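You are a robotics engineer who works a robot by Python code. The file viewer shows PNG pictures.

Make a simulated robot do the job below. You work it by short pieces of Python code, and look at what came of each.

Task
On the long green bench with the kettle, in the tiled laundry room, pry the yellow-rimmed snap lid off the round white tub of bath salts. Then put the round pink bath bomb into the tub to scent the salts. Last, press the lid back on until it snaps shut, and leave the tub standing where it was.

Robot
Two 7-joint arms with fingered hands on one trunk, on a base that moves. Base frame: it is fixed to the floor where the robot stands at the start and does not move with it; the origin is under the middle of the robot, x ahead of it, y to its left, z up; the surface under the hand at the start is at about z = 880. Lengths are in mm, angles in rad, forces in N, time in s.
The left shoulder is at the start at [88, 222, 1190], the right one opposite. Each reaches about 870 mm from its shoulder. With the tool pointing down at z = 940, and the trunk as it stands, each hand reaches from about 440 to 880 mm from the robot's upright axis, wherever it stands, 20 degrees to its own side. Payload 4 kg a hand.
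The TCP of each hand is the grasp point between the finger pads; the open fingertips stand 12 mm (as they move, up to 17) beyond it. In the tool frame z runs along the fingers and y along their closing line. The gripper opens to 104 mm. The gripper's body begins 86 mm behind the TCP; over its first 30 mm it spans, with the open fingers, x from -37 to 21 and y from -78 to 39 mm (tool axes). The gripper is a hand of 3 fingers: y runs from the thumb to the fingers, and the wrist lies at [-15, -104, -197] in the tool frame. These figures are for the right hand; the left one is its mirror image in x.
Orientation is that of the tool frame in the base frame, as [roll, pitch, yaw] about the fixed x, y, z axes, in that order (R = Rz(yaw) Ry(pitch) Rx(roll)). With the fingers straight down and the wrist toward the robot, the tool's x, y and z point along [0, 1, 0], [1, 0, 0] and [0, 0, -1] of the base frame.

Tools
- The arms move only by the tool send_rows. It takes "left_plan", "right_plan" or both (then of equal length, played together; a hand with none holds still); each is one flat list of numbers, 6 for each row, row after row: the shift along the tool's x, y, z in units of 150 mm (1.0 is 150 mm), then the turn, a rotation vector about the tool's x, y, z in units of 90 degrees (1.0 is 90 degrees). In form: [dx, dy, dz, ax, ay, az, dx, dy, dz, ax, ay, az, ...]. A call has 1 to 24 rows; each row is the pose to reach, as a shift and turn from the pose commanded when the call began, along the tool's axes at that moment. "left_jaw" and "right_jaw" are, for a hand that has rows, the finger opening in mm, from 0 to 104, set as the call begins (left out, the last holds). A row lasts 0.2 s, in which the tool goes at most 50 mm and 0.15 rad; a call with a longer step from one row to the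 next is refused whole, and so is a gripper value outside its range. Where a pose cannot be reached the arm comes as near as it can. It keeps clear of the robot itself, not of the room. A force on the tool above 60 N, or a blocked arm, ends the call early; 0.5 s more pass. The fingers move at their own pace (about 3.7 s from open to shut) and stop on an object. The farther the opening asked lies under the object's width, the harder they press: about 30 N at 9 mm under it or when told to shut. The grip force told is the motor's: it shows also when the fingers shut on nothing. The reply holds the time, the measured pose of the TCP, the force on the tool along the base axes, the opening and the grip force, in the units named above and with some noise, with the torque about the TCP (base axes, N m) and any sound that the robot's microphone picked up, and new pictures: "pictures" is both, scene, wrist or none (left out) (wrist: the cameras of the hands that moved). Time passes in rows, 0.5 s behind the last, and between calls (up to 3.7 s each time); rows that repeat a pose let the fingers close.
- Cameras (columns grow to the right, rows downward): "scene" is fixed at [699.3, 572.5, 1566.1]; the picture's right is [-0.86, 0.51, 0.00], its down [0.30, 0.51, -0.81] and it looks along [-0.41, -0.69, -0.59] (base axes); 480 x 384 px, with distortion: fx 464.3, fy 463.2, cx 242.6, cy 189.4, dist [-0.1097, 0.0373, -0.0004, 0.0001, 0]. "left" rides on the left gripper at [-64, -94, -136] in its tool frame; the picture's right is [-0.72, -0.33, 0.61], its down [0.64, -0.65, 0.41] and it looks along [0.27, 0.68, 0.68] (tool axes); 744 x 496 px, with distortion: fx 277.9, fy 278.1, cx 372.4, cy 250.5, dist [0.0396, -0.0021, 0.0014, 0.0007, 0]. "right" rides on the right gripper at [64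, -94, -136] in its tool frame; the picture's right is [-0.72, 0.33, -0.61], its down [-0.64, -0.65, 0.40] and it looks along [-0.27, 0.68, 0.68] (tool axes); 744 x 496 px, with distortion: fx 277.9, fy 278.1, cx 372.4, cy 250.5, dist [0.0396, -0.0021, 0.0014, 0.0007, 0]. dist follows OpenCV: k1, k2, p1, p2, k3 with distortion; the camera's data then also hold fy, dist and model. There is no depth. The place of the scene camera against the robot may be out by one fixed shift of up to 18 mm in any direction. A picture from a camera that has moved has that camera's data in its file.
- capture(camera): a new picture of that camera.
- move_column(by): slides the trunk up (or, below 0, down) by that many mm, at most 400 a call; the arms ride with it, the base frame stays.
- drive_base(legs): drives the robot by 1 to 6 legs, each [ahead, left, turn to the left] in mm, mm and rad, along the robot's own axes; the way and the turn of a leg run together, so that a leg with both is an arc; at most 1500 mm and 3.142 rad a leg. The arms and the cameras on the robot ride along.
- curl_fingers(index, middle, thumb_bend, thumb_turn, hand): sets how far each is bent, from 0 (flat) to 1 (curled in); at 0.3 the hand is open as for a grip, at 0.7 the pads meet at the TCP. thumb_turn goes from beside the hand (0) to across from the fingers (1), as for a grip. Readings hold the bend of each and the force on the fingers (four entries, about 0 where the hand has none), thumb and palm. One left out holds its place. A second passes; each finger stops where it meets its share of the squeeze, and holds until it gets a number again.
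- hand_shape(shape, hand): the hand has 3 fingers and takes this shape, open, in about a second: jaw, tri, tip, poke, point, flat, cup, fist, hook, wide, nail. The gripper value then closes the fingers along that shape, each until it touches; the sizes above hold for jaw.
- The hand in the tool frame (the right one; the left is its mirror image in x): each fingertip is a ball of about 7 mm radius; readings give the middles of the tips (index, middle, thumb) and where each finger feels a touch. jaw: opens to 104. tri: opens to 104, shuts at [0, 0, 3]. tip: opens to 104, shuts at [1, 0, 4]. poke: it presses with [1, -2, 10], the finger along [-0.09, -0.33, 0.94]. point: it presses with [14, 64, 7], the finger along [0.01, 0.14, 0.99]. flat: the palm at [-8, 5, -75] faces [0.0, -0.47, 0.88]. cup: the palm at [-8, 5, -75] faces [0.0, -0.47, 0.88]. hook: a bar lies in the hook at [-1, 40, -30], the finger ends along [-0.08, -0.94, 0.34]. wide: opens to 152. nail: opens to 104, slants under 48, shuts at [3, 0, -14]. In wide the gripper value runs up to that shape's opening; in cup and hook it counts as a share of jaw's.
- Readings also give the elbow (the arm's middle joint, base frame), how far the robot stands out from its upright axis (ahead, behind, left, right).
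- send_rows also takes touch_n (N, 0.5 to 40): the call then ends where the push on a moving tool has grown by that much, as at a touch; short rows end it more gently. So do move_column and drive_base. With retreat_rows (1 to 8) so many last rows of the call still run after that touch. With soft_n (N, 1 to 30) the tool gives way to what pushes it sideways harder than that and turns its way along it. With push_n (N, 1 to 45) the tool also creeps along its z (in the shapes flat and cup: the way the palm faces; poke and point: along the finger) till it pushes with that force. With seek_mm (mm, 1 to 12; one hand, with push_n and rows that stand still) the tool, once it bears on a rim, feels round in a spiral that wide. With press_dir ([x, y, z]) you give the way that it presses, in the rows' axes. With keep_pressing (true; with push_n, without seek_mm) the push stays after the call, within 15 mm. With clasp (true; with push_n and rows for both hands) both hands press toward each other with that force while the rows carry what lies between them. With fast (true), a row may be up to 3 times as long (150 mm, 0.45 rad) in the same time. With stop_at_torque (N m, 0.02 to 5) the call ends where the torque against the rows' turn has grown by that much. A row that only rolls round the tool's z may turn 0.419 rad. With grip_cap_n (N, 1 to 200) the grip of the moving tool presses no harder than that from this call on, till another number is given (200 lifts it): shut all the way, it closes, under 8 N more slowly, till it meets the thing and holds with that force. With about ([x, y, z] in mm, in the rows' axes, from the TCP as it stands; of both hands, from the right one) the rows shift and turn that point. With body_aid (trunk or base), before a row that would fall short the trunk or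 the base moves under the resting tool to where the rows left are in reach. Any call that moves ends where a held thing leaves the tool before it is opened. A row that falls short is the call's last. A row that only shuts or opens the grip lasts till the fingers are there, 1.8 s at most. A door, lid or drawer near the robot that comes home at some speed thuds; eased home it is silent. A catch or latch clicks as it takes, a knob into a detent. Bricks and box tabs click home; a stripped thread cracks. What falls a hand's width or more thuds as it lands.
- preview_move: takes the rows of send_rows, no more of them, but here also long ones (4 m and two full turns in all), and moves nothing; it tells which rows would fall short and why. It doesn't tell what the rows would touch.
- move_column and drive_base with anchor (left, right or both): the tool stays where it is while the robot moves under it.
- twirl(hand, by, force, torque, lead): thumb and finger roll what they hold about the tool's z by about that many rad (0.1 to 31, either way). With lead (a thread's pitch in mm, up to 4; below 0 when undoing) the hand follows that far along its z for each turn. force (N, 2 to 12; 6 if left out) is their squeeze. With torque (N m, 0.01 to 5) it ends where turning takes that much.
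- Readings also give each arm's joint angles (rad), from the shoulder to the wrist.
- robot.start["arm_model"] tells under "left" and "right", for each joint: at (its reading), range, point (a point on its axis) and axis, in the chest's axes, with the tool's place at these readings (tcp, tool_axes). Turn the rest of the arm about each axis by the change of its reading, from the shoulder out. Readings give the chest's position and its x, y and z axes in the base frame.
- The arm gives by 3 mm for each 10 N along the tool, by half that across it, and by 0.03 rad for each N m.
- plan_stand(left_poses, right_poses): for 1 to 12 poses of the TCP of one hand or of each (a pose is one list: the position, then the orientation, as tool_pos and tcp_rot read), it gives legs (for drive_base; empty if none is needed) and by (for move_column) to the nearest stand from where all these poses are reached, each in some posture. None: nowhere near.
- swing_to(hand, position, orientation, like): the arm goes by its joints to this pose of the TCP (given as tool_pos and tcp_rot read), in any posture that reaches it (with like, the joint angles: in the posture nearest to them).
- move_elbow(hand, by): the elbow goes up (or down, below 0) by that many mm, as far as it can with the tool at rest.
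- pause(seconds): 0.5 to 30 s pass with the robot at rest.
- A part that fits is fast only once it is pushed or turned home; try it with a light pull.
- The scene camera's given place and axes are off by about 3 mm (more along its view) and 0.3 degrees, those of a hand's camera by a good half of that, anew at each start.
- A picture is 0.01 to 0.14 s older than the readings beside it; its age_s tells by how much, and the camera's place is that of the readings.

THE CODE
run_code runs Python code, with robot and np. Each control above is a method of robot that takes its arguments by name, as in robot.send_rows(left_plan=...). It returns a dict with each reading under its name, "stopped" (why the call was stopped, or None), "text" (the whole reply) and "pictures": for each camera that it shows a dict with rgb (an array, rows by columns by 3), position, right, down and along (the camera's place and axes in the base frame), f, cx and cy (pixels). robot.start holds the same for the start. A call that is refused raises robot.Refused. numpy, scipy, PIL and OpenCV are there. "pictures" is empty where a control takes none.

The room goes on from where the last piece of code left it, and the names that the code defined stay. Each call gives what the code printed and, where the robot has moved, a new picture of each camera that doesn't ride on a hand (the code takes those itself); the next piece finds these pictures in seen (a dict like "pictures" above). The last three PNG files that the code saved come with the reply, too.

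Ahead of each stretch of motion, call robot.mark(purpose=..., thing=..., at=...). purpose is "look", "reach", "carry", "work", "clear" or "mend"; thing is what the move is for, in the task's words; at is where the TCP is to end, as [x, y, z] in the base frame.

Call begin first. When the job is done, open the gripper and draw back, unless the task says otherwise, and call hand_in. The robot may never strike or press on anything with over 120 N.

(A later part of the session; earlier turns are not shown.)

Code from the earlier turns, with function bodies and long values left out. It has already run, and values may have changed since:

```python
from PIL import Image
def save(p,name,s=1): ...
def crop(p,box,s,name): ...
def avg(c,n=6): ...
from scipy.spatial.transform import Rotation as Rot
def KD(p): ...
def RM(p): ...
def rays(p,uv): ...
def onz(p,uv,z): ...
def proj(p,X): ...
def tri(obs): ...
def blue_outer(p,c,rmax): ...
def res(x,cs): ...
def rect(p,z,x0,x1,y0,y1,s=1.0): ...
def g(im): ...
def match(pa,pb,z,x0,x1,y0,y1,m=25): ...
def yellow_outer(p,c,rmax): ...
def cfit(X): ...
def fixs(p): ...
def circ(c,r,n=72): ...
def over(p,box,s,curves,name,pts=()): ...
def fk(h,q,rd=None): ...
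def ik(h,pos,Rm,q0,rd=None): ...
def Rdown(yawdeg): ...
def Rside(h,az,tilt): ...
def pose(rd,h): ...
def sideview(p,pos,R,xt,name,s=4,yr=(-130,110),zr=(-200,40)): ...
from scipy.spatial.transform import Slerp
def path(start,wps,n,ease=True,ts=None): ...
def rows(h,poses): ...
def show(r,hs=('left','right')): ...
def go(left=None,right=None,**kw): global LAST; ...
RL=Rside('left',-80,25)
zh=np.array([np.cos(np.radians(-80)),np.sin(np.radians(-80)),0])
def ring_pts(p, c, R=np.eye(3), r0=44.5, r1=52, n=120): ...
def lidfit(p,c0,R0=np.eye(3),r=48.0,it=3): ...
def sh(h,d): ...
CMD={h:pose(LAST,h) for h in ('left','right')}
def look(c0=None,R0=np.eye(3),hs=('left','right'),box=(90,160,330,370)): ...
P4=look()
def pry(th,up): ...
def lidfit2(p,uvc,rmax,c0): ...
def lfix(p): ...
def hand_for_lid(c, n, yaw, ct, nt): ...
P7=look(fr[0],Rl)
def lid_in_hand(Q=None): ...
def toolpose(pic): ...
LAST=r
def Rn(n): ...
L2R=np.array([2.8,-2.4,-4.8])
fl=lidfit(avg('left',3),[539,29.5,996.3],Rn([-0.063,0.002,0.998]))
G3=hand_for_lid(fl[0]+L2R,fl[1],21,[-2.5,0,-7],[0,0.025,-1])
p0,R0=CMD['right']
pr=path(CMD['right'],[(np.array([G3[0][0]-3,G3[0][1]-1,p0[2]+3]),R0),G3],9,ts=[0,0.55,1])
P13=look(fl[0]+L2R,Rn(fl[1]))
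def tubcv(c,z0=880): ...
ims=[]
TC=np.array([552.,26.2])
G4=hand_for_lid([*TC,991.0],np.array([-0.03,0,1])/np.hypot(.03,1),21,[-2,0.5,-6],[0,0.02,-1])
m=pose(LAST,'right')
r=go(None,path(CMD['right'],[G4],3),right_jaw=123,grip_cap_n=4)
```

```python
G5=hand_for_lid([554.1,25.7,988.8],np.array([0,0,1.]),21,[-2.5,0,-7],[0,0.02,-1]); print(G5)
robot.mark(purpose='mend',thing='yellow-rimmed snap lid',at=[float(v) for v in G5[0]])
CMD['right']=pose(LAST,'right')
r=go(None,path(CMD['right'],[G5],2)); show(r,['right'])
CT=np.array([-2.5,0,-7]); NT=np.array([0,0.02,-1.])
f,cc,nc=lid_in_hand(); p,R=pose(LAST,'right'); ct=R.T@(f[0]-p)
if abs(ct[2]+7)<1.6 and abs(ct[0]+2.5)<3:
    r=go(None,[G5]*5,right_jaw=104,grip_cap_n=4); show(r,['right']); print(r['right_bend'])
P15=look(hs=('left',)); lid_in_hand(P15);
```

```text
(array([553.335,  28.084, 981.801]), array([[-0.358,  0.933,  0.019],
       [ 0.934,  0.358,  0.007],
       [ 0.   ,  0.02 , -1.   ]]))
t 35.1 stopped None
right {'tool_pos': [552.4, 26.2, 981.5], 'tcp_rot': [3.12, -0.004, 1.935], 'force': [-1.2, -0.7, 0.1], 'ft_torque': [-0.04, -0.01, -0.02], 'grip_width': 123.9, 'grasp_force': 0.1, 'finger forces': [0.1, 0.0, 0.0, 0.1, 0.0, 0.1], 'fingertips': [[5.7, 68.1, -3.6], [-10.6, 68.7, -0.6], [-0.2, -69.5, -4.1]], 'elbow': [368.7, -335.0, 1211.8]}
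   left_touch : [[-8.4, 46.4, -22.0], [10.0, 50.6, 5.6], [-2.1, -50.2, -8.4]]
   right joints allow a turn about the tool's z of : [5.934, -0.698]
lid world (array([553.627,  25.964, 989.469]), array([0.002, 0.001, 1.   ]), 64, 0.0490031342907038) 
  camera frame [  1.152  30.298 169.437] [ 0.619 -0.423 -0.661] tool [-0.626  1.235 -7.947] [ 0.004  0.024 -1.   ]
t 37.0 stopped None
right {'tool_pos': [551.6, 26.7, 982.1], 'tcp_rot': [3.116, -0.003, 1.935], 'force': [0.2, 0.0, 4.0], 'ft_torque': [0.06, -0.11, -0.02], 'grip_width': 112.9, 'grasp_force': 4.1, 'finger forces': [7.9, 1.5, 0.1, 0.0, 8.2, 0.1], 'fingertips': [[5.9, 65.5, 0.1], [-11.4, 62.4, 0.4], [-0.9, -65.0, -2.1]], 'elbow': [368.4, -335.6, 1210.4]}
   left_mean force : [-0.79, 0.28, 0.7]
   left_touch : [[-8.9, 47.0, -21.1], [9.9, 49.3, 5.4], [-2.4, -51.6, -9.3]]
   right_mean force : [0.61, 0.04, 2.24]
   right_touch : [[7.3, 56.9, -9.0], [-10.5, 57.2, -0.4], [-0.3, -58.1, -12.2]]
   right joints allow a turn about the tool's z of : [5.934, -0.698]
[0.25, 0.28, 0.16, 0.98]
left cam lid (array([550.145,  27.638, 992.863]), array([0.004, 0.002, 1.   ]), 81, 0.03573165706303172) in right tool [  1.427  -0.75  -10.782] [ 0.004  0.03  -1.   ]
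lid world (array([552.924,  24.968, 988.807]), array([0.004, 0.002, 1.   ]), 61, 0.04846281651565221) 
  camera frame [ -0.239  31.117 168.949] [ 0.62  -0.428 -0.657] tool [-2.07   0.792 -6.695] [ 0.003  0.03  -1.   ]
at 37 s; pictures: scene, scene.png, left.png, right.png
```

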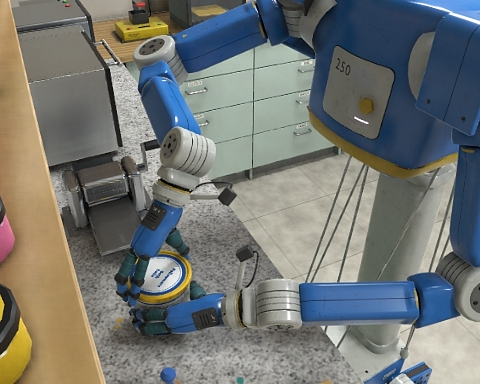

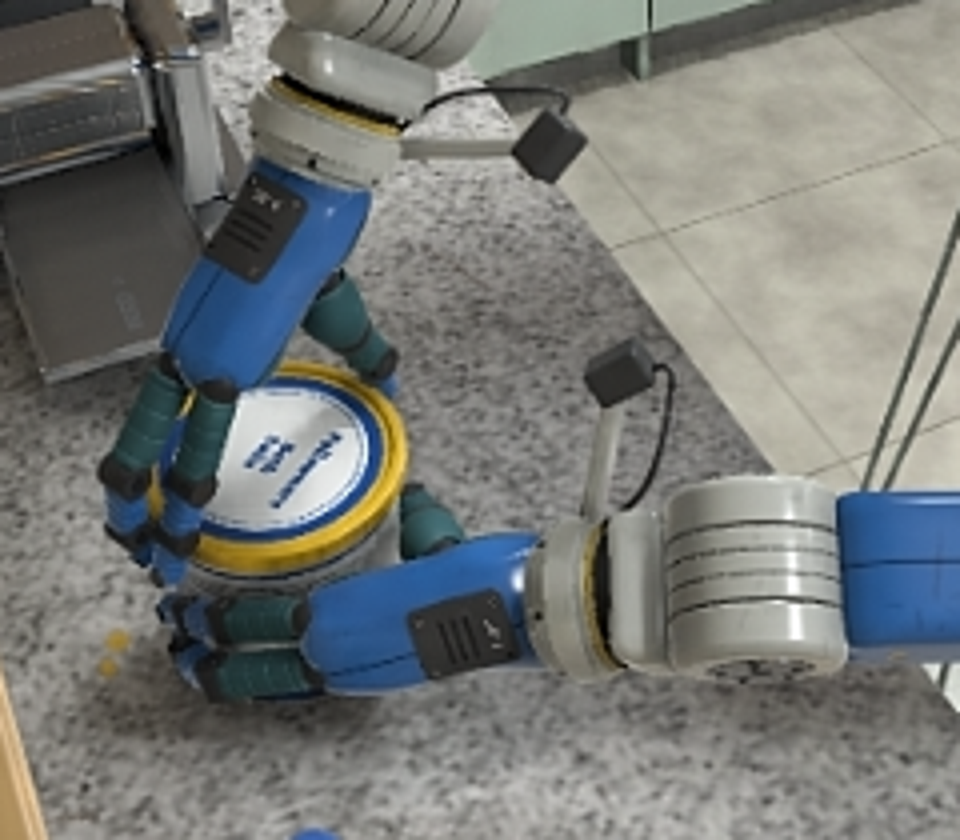

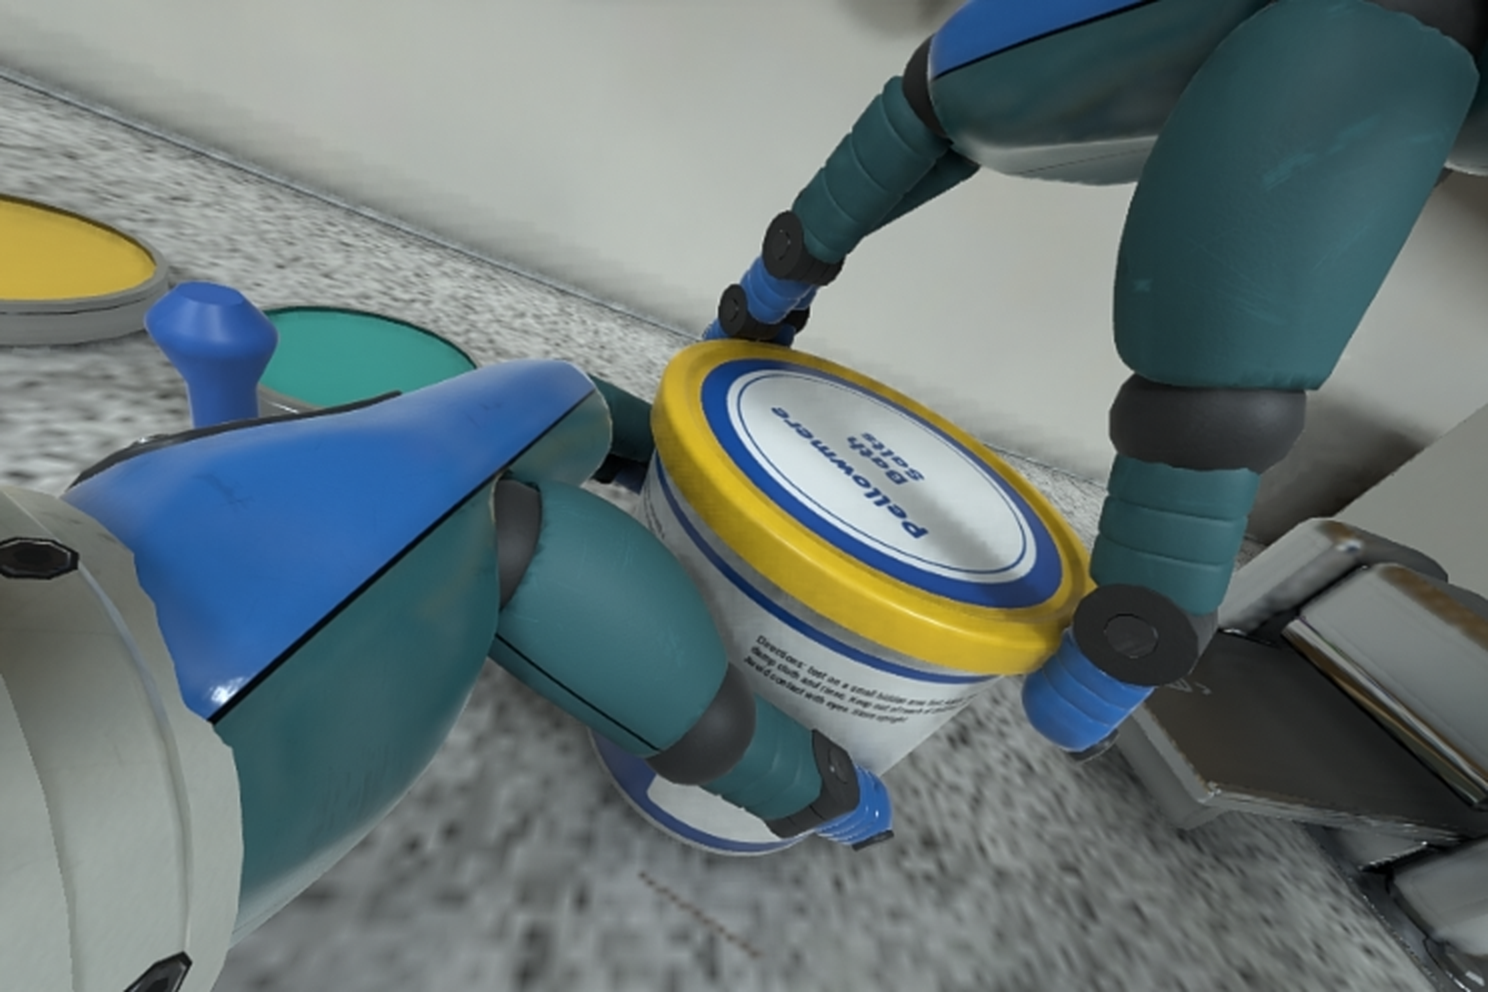

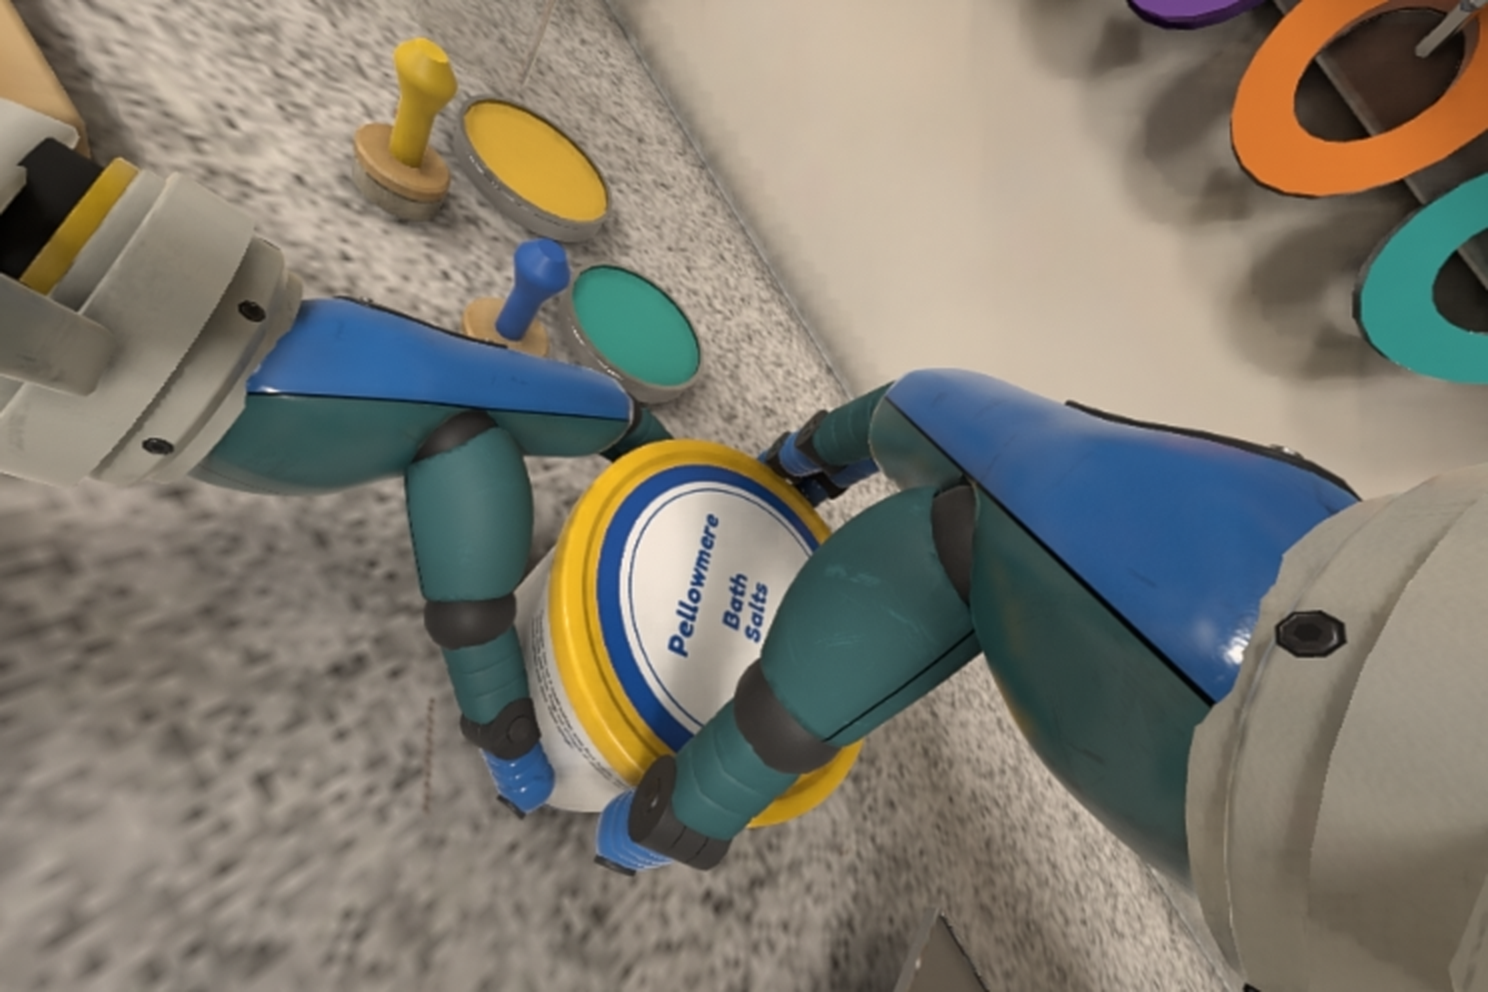

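```python
r=robot.curl_fingers(index=0.255,middle=0.32,hand='right'); LAST=r; show(r,['right']); print(r['right_bend'])
P16=look(hs=('left',)); lid_in_hand(P16);
def zoom(Q):
    crop(Q['right'],(260,175,460,450),4,'a.png'); crop(Q['left'],(310,40,640,400),3,'b.png'); crop(Q['scene'],(105,225,215,320),9,'c.png')
zoom(P16)
```

```text
t 38.4 stopped None
right {'tool_pos': [552.0, 26.5, 981.5], 'tcp_rot': [3.118, -0.004, 1.936], 'force': [-0.3, -0.8, 1.6], 'ft_torque': [-0.01, 0.02, 0.03], 'grip_width': 117.9, 'grasp_force': 2.6, 'finger forces': [1.5, 0.9, 0.0, 0.0, 2.6, 0.1], 'fingertips': [[7.1, 67.0, -1.0], [-11.4, 63.2, 1.9], [-0.5, -66.3, -1.7]], 'elbow': [372.2, -335.1, 1212.4]}
   left_mean force : [-0.27, 0.38, 0.26]
   left_touch : [[-9.5, 46.4, -22.7], [9.4, 49.4, 6.1], [-1.5, -51.5, -8.4]]
   right_mean force : [0.03, -0.32, 2.09]
   right_touch : [[7.4, 57.9, -9.7], [-10.6, 57.6, -0.7], [0.3, -57.9, -11.9]]
[0.25, 0.28, 0.14, 0.98]
left cam lid (array([550.631,  27.744, 992.843]), array([0., 0., 1.]), 86, 0.053731944574384016) in right tool [  1.696  -0.567 -11.353] [ 0.004  0.024 -1.   ]
lid world (array([554.088,  24.883, 989.644]), array([0.005, 0.003, 1.   ]), 63, 0.04249765065064537) 
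  camera frame [  0.273  30.48  168.468] [ 0.62  -0.425 -0.66 ] tool [-2.224  1.564 -8.119] [ 0.005  0.029 -1.   ]
at 38 s; pictures: scene, a.png, b.png, c.png
```

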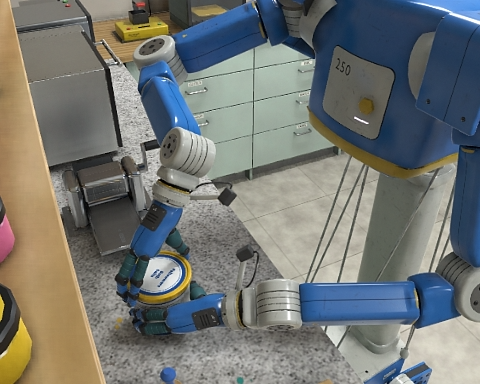

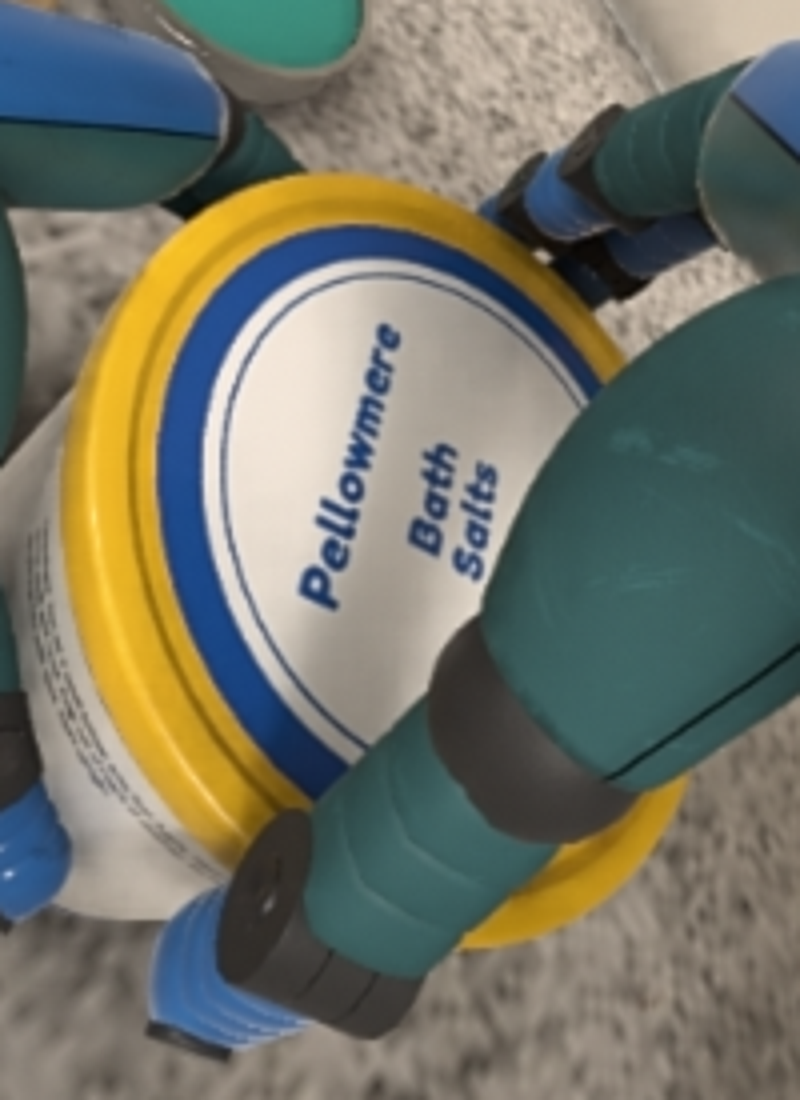

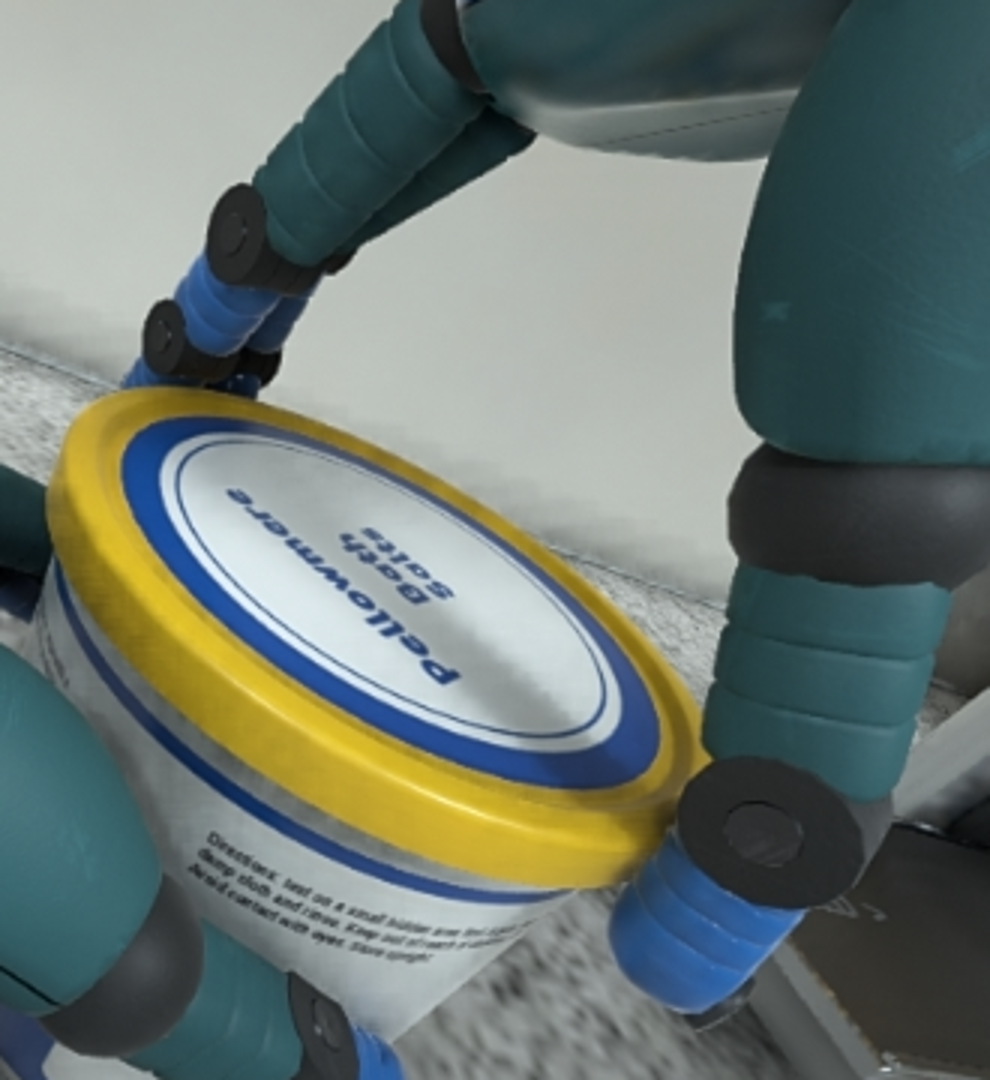

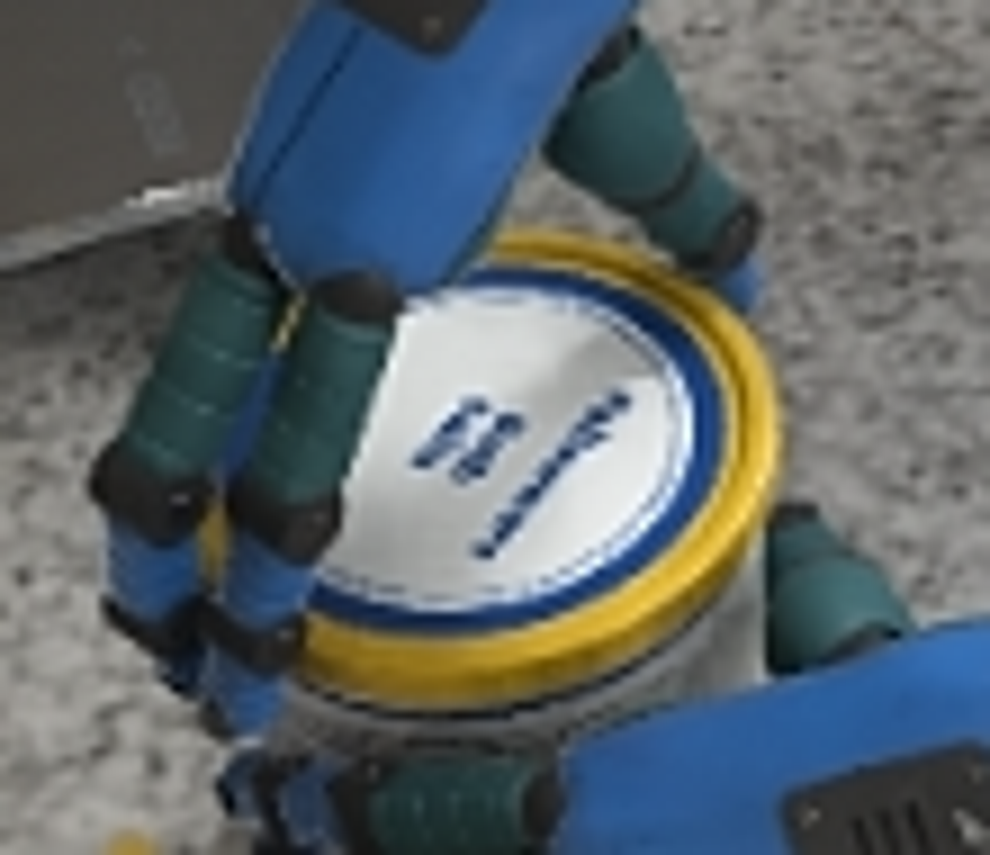

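```python
p0,R0=CMD['right']; tgt=(p0+[0,0,16],R0)
robot.mark(purpose='carry',thing='yellow-rimmed snap lid',at=[float(v) for v in tgt[0]])
r=go(None,path(CMD['right'],[tgt],4)); show(r,['right']); print(r['right_bend'])
lid_in_hand();
r=robot.pause(seconds=1.5); LAST=r; show(r,['right'])
P17=look(hs=('left',)); lid_in_hand(P17); zoom(P17)
```

```text
t 39.6 stopped None
right {'tool_pos': [553.5, 25.7, 996.3], 'tcp_rot': [3.118, -0.003, 1.936], 'force': [-1.6, -1.1, -1.0], 'ft_torque': [-0.01, -0.02, -0.03], 'grip_width': 117.8, 'grasp_force': 3.1, 'finger forces': [1.4, 1.2, 0.0, 0.1, 2.8, 0.0], 'fingertips': [[7.1, 67.0, -1.0], [-11.4, 63.2, 1.9], [-0.5, -66.3, -1.7]], 'elbow': [369.7, -337.8, 1219.4]}
   left_touch : [[-9.4, 47.8, -21.3], [9.5, 50.2, 4.7], [-2.2, -49.7, -9.2]]
   right_touch : [[7.2, 57.4, -9.7], [-11.4, 57.8, -0.1], [-0.4, -57.6, -12.4]]
   right joints allow a turn about the tool's z of : [5.411, -0.698]
[0.25, 0.28, 0.14, 0.98]
lid world (array([ 553.458,   24.983, 1004.287]), array([-0.001,  0.012,  1.   ]), 63, 0.0483351485554806) 
  camera frame [ -0.158  30.643 168.946] [ 0.612 -0.429 -0.665] tool [-0.631 -0.107 -7.994] [ 0.015  0.027 -1.   ]
t 41.1 stopped None
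right {'tool_pos': [552.6, 26.4, 996.3], 'tcp_rot': [3.118, -0.004, 1.936], 'force': [0.2, -0.1, -0.4], 'ft_torque': [-0.01, 0.0, 0.01], 'grip_width': 117.8, 'grasp_force': 3.0, 'finger forces': [1.4, 1.3, 0.0, 0.1, 2.6, 0.1], 'fingertips': [[7.1, 67.0, -1.0], [-11.4, 63.2, 1.9], [-0.5, -66.3, -1.7]], 'elbow': [369.7, -337.8, 1219.4]}
   left_mean force : [0.24, 0.17, 0.69]
   left_touch : [[-9.6, 47.4, -20.9], [10.0, 49.7, 5.2], [-1.9, -50.4, -8.2]]
   right_mean force : [0.09, 0.0, 0.03]
   right_touch : [[7.1, 58.0, -9.6], [-10.7, 58.2, 0.0], [0.4, -58.0, -12.3]]
left cam lid (array([ 550.933,   27.971, 1008.35 ]), array([-0.005,  0.007,  1.   ]), 80, 0.05974769173974792) in right tool [  2.11   -0.711 -12.061] [ 0.012  0.021 -1.   ]
lid world (array([ 553.735,   26.213, 1005.643]), array([-0.002,  0.011,  1.   ]), 63, 0.04710907886324378) 
  camera frame [ -0.151  30.629 168.959] [ 0.611 -0.429 -0.665] tool [-0.542  1.214 -9.319] [ 0.015  0.026 -1.   ]
at 41 s; pictures: scene, a.png, b.png, c.png
```

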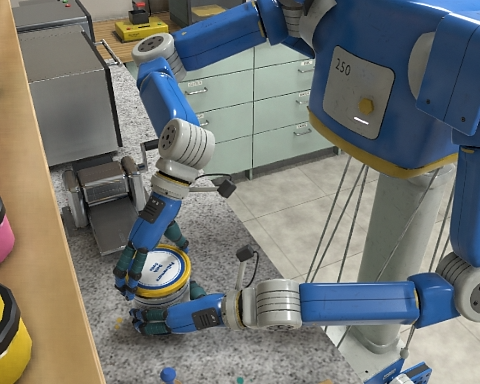

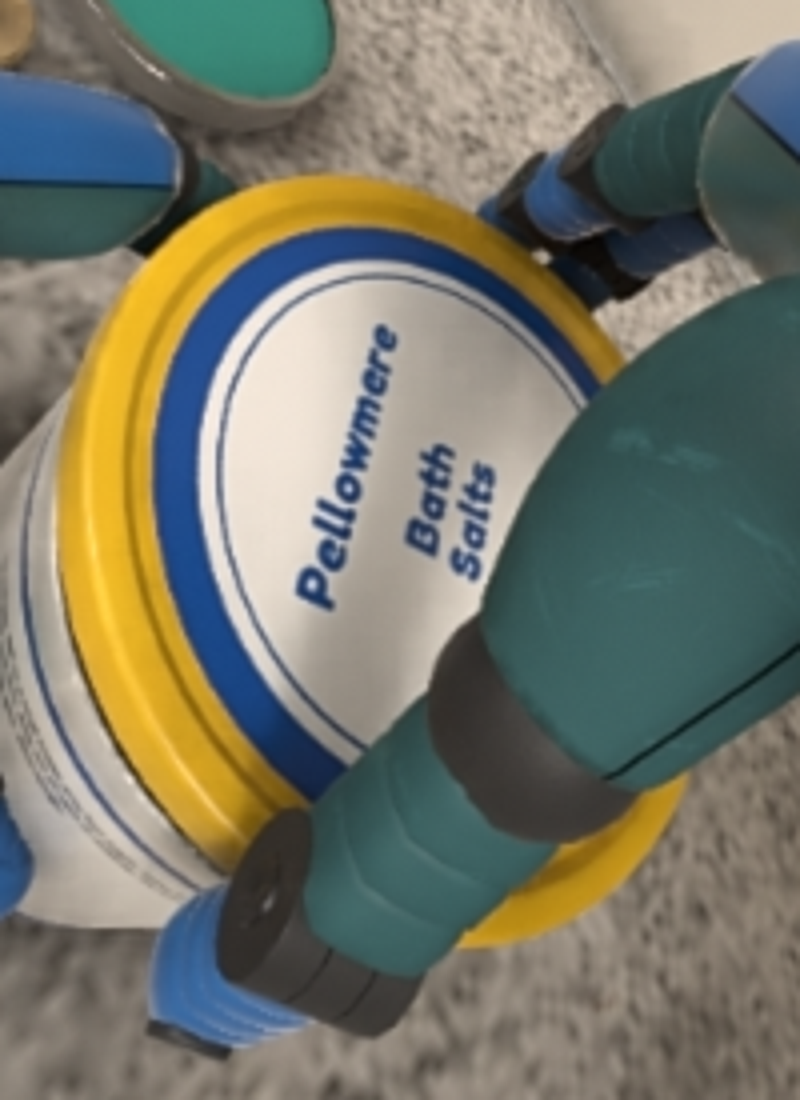

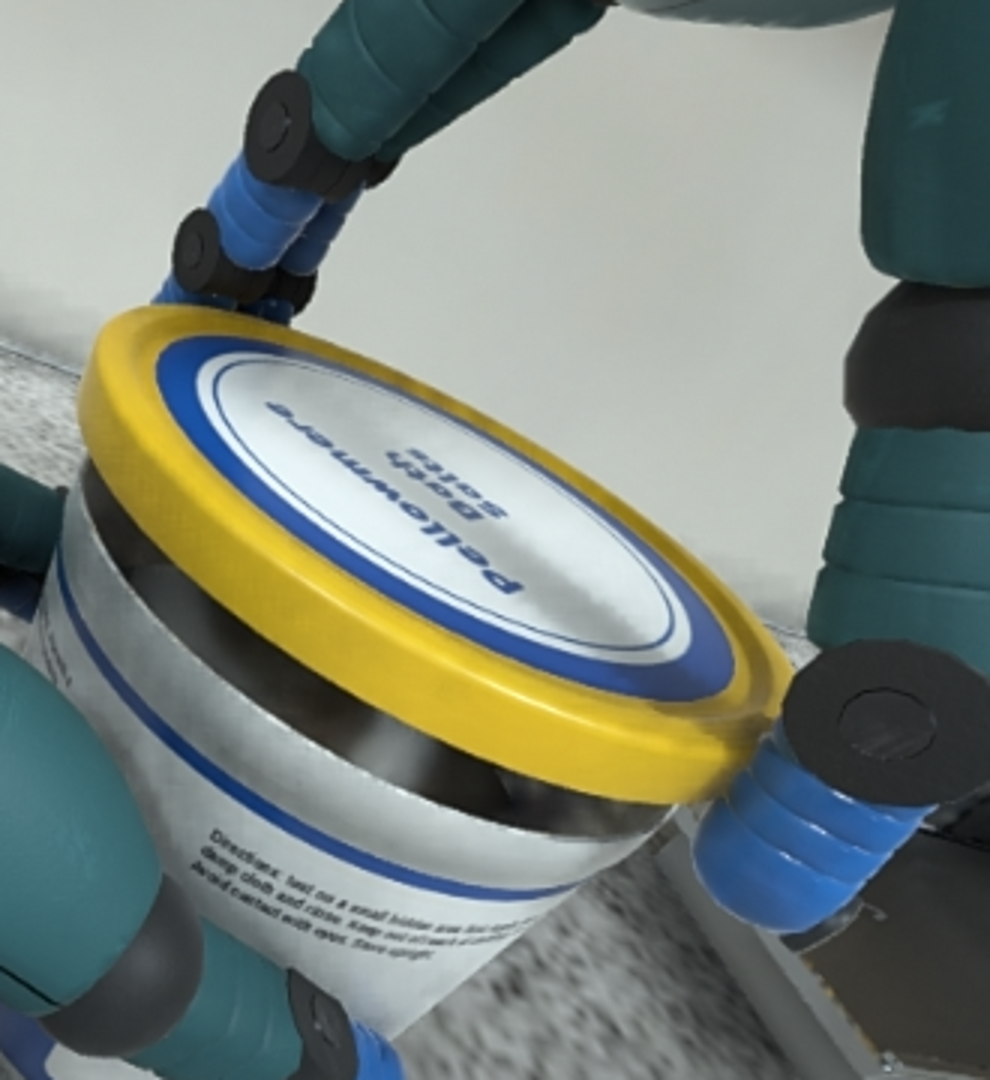

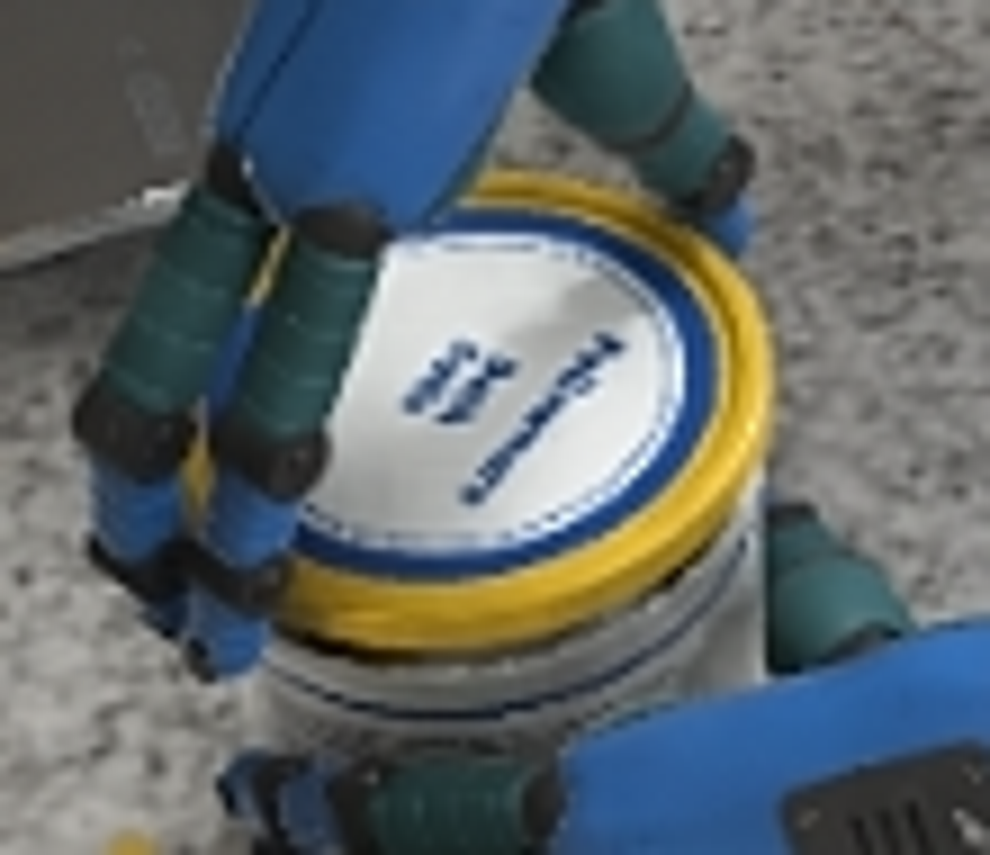

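```python
PARK=np.array([465,-130,1020.]); RHOLD=CMD['right'][1]
BOMB=np.array([361.,123.]); RB=Rdown(-45)
CMD['left']=pose(LAST,'left'); pL=CMD['left'][0]
outL=(pL-62*zh+[0,0,70],RL); aboveB=(np.array([*BOMB,965.]),RB)
pl=[CMD['left']]*3+path(CMD['left'],[(pL-28*zh+[0,0,22],RL),outL],7)
pl2=path(outL,[(np.array([450,135,1010.]),Slerp([0,1],Rot.from_matrix([RL,RB]))(0.55).as_matrix()),aboveB],14)
print(robot.preview_move(left_plan=rows('left',pl[3:]+pl2+[(np.array([*BOMB,902.]),RB),(np.array([*BOMB,1030.]),RB),(np.array([*TC,1030.]),RB)]))['text'])
p0=CMD['right'][0]
pr=path(CMD['right'],[(p0+[-8,-14,14],RHOLD),(PARK,RHOLD)],10,ts=[0,0.2,1])
robot.mark(purpose='carry',thing='yellow-rimmed snap lid',at=[float(v) for v in PARK])
r=go(pl,pr,left_jaw=130); show(r)
P18=look(hs=()); lid_in_hand(P18);
```

```text
left hand would fall short: row 23 (row 23: joint 4 at its end (1 is at the shoulder); short by 38.0 mm and 0.0 rad; another posture of the arm reaches the last pose; with body_aid the robot looks for a place from which the rows are in reach)
left fingertips at the last pose, as now bent (base frame): [[588.0, -17.0, 1029.0], [599.0, -3.0, 1026.0], [512.0, 67.0, 1028.0]]
t 44.4 stopped None
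left {'tool_pos': [542.7, 90.8, 999.8], 'tcp_rot': [3.138, 1.131, 1.742], 'force': [-0.3, 0.0, 0.0], 'ft_torque': [0.04, 0.0, 0.0], 'grip_width': 130.9, 'grasp_force': 0.0, 'finger forces': [0.0, 0.1, 0.0, 0.0, 0.0, 0.0], 'fingertips': [[-5.6, 72.0, -5.8], [11.1, 71.6, -3.8], [-0.1, -73.5, -6.3]], 'elbow': [115.1, 382.4, 1034.3]}
right {'tool_pos': [463.3, -135.0, 1018.9], 'tcp_rot': [3.125, -0.001, 1.934], 'force': [0.7, 0.7, 0.0], 'ft_torque': [-0.01, -0.03, -0.03], 'grip_width': 117.8, 'grasp_force': 1.9, 'finger forces': [1.3, 1.1, 0.0, 0.1, 2.6, 0.0], 'fingertips': [[7.1, 67.0, -1.0], [-11.4, 63.2, 1.9], [-0.5, -66.3, -1.7]], 'elbow': [267.7, -485.3, 1270.1]}
   right_touch : [[6.7, 58.1, -9.6], [-10.8, 57.9, -0.6], [0.1, -58.2, -12.2]]
   left joints allow a turn about the tool's z of : [0.175, -2.443]
   right joints allow a turn about the tool's z of : [5.411, -0.698]
lid world (array([ 464.174, -133.844, 1026.489]), array([0.006, 0.016, 1.   ]), 59, 0.049769107365477794) 
  camera frame [ -0.083  30.586 168.675] [ 0.612 -0.43  -0.664] tool [ 0.778  1.353 -7.567] [ 0.014  0.027 -1.   ]
at 44 s; pictures: scene, scene.png, left.png, right.png
```

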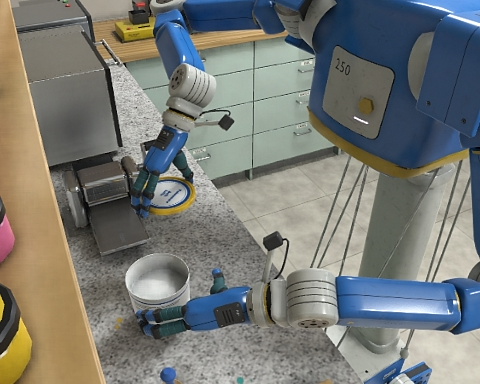

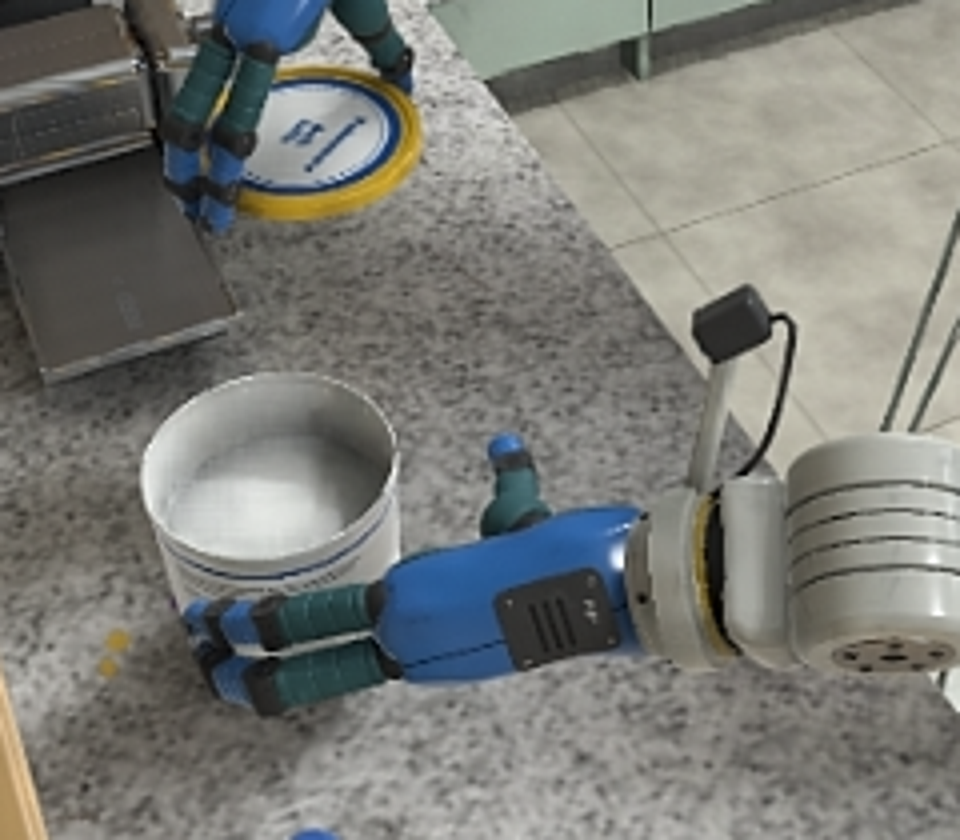

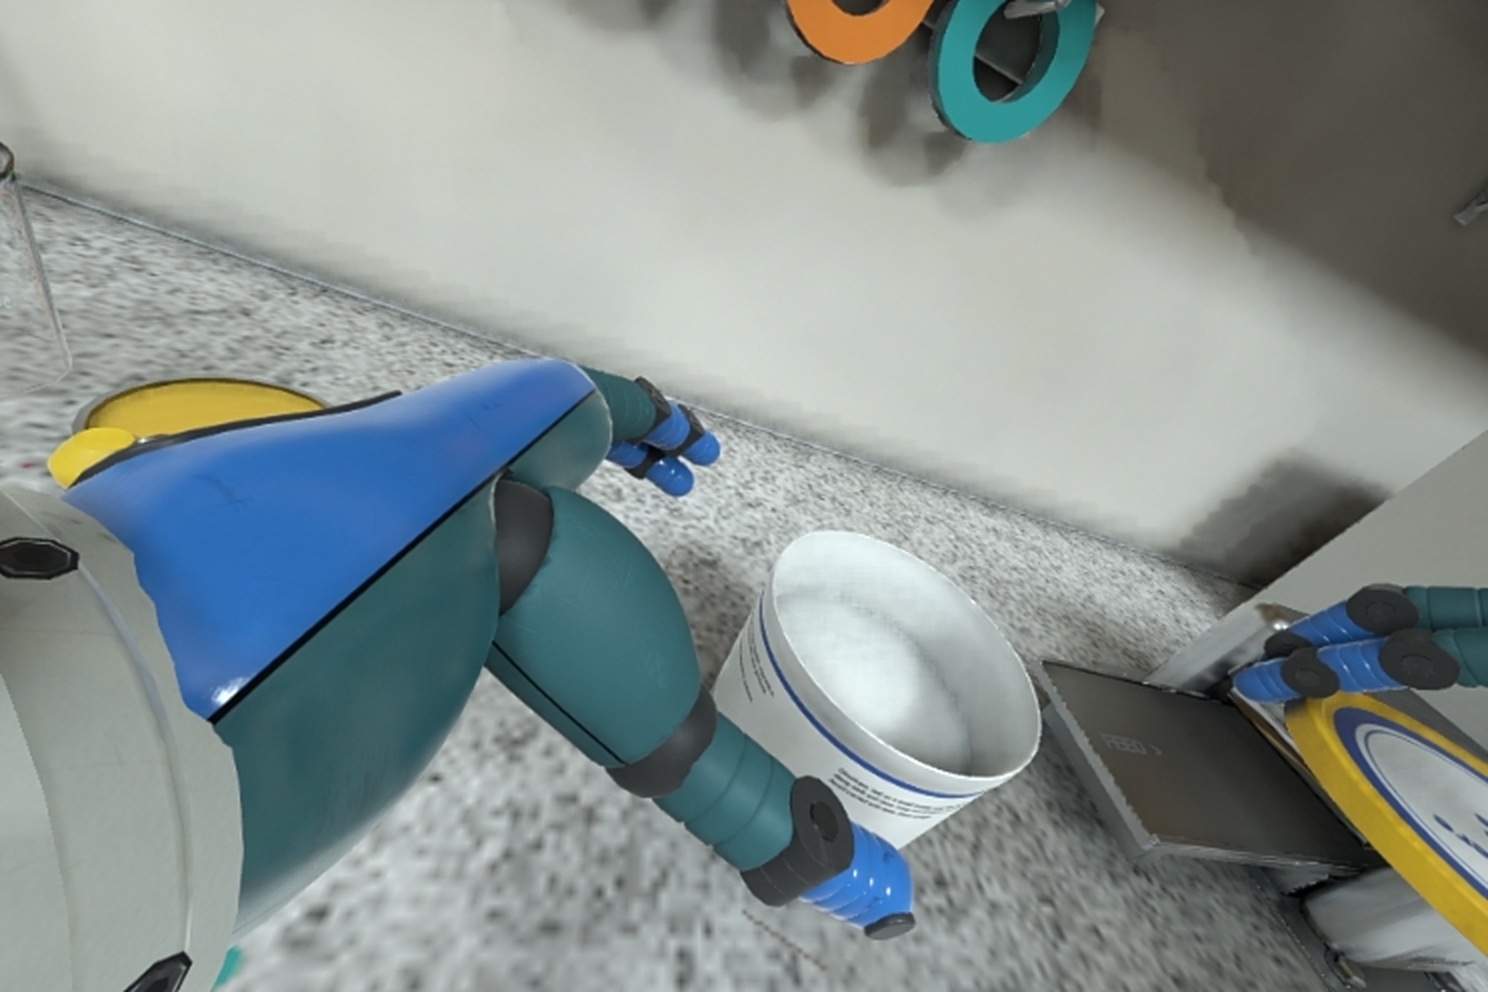

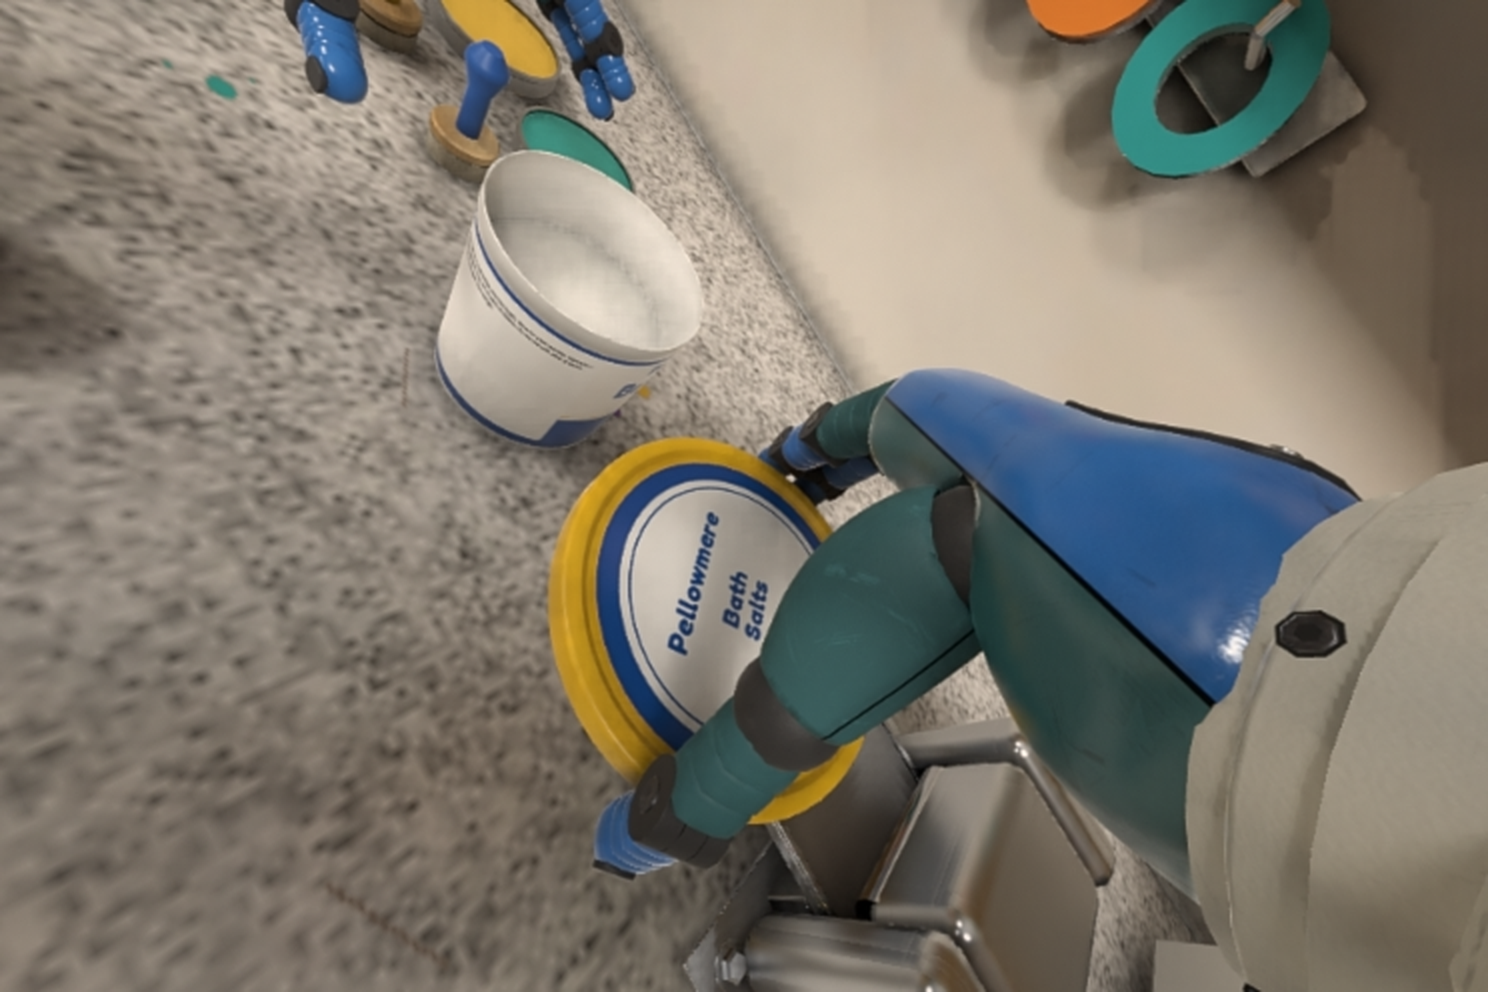

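```python
rimL=np.array([(835,531),(790,545),(769,590),(783,645),(835,708),(900,760),(965,785),(1020,770),(1042,720),(1015,645),(960,583),(890,542)])/2-.25
rimR=np.array([(530,151),(492,165),(481,205),(505,265),(560,318),(640,353),(690,340),(702,300),(680,243),(620,182),(570,157)])/2-.25
for z in (988,990,992,994): print(z,'L',cfit(onz(P18['left'],rimL,z)),'R',cfit(onz(P18['right'],rimR,z)))
sl=np.array([(815,593),(870,608),(930,660),(968,725)])/2-.25
for z in (945,950,955,960): print(z,np.linalg.norm(onz(P18['left'],sl,z)[:,:2]-[550.6,27.7],axis=1))
robot.mark(purpose='reach',thing='round pink bath bomb',at=[*map(float,BOMB),902.])
pl2=path(CMD['left'],[(np.array([450,135,1005.]),Slerp([0,1],Rot.from_matrix([RL,RB]))(0.55).as_matrix()),(np.array([*BOMB,955.]),RB)],14)
t=robot.preview_move(left_plan=rows('left',pl2+[(np.array([*BOMB,902.]),RB),(np.array([*BOMB,940.]),RB),(np.array([430,90,1020.]),RB),(np.array([*TC,1035.]),RB),(np.array([*TC,965.]),RB)]))['text']; print(t)
if t.startswith('every'):
    r=go(pl2,None,left_jaw=80); show(r)
    P19=look(hs=(),box=(110,140,390,384)); lid_in_hand(P19)
```

```text
988 L [555.5  21.9  57.6] R [549.8  22.1  54.6]
990 L [553.6  24.2  56.7] R [547.4  20.5  53.9]
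992 L [551.7  26.5  55.8] R [544.9  18.9  53.3]
994 L [549.7  28.8  54.9] R [542.5  17.4  52.6]
945 [62.817 69.6   68.293 64.68 ]
950 [57.301 62.451 61.098 59.022]
955 [52.09  55.354 53.94  53.647]
960 [47.284 48.331 46.834 48.649]
every row is in reach
left fingertips at the last pose, as now bent (base frame): [[599.0, -28.0, 970.0], [611.0, -16.0, 969.0], [501.0, 78.0, 971.0]]
t 48.0 stopped None
left {'tool_pos': [362.7, 123.7, 956.3], 'tcp_rot': [-3.141, -0.002, 0.784], 'force': [-0.4, 0.4, -0.2], 'ft_torque': [-0.03, -0.02, 0.0], 'grip_width': 80.3, 'grasp_force': 0.1, 'finger forces': [0.1, 0.0, 0.0, 0.0, 0.0, 0.1], 'fingertips': [[-5.8, 47.6, 4.3], [11.7, 46.4, 4.3], [0.3, -47.7, 3.7]], 'elbow': [133.8, 483.7, 1130.9]}
right {'tool_pos': [463.3, -134.7, 1018.9], 'tcp_rot': [3.125, -0.001, 1.934], 'force': [0.2, -0.1, -0.9], 'ft_torque': [0.03, 0.01, 0.02], 'grip_width': 117.8, 'grasp_force': 2.5, 'finger forces': [1.4, 1.0, 0.1, 0.0, 2.8, 0.0], 'fingertips': [[7.1, 67.0, -1.0], [-11.4, 63.2, 1.9], [-0.5, -66.3, -1.7]], 'elbow': [267.7, -485.3, 1270.1]}
   right_touch : [[7.0, 57.4, -10.7], [-11.8, 58.2, 0.2], [0.0, -57.6, -12.1]]
   left joints allow a turn about the tool's z of : [5.236, -1.571]
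lid world (array([ 464.068, -133.569, 1026.6  ]), array([0.005, 0.016, 1.   ]), 57, 0.04878917268955263) 
  camera frame [ -0.068  30.606 168.663] [ 0.612 -0.429 -0.664] tool [ 0.792  1.247 -7.68 ] [ 0.014  0.027 -1.   ]
at 48 s; pictures: scene, scene.png, left.png, right.png
```

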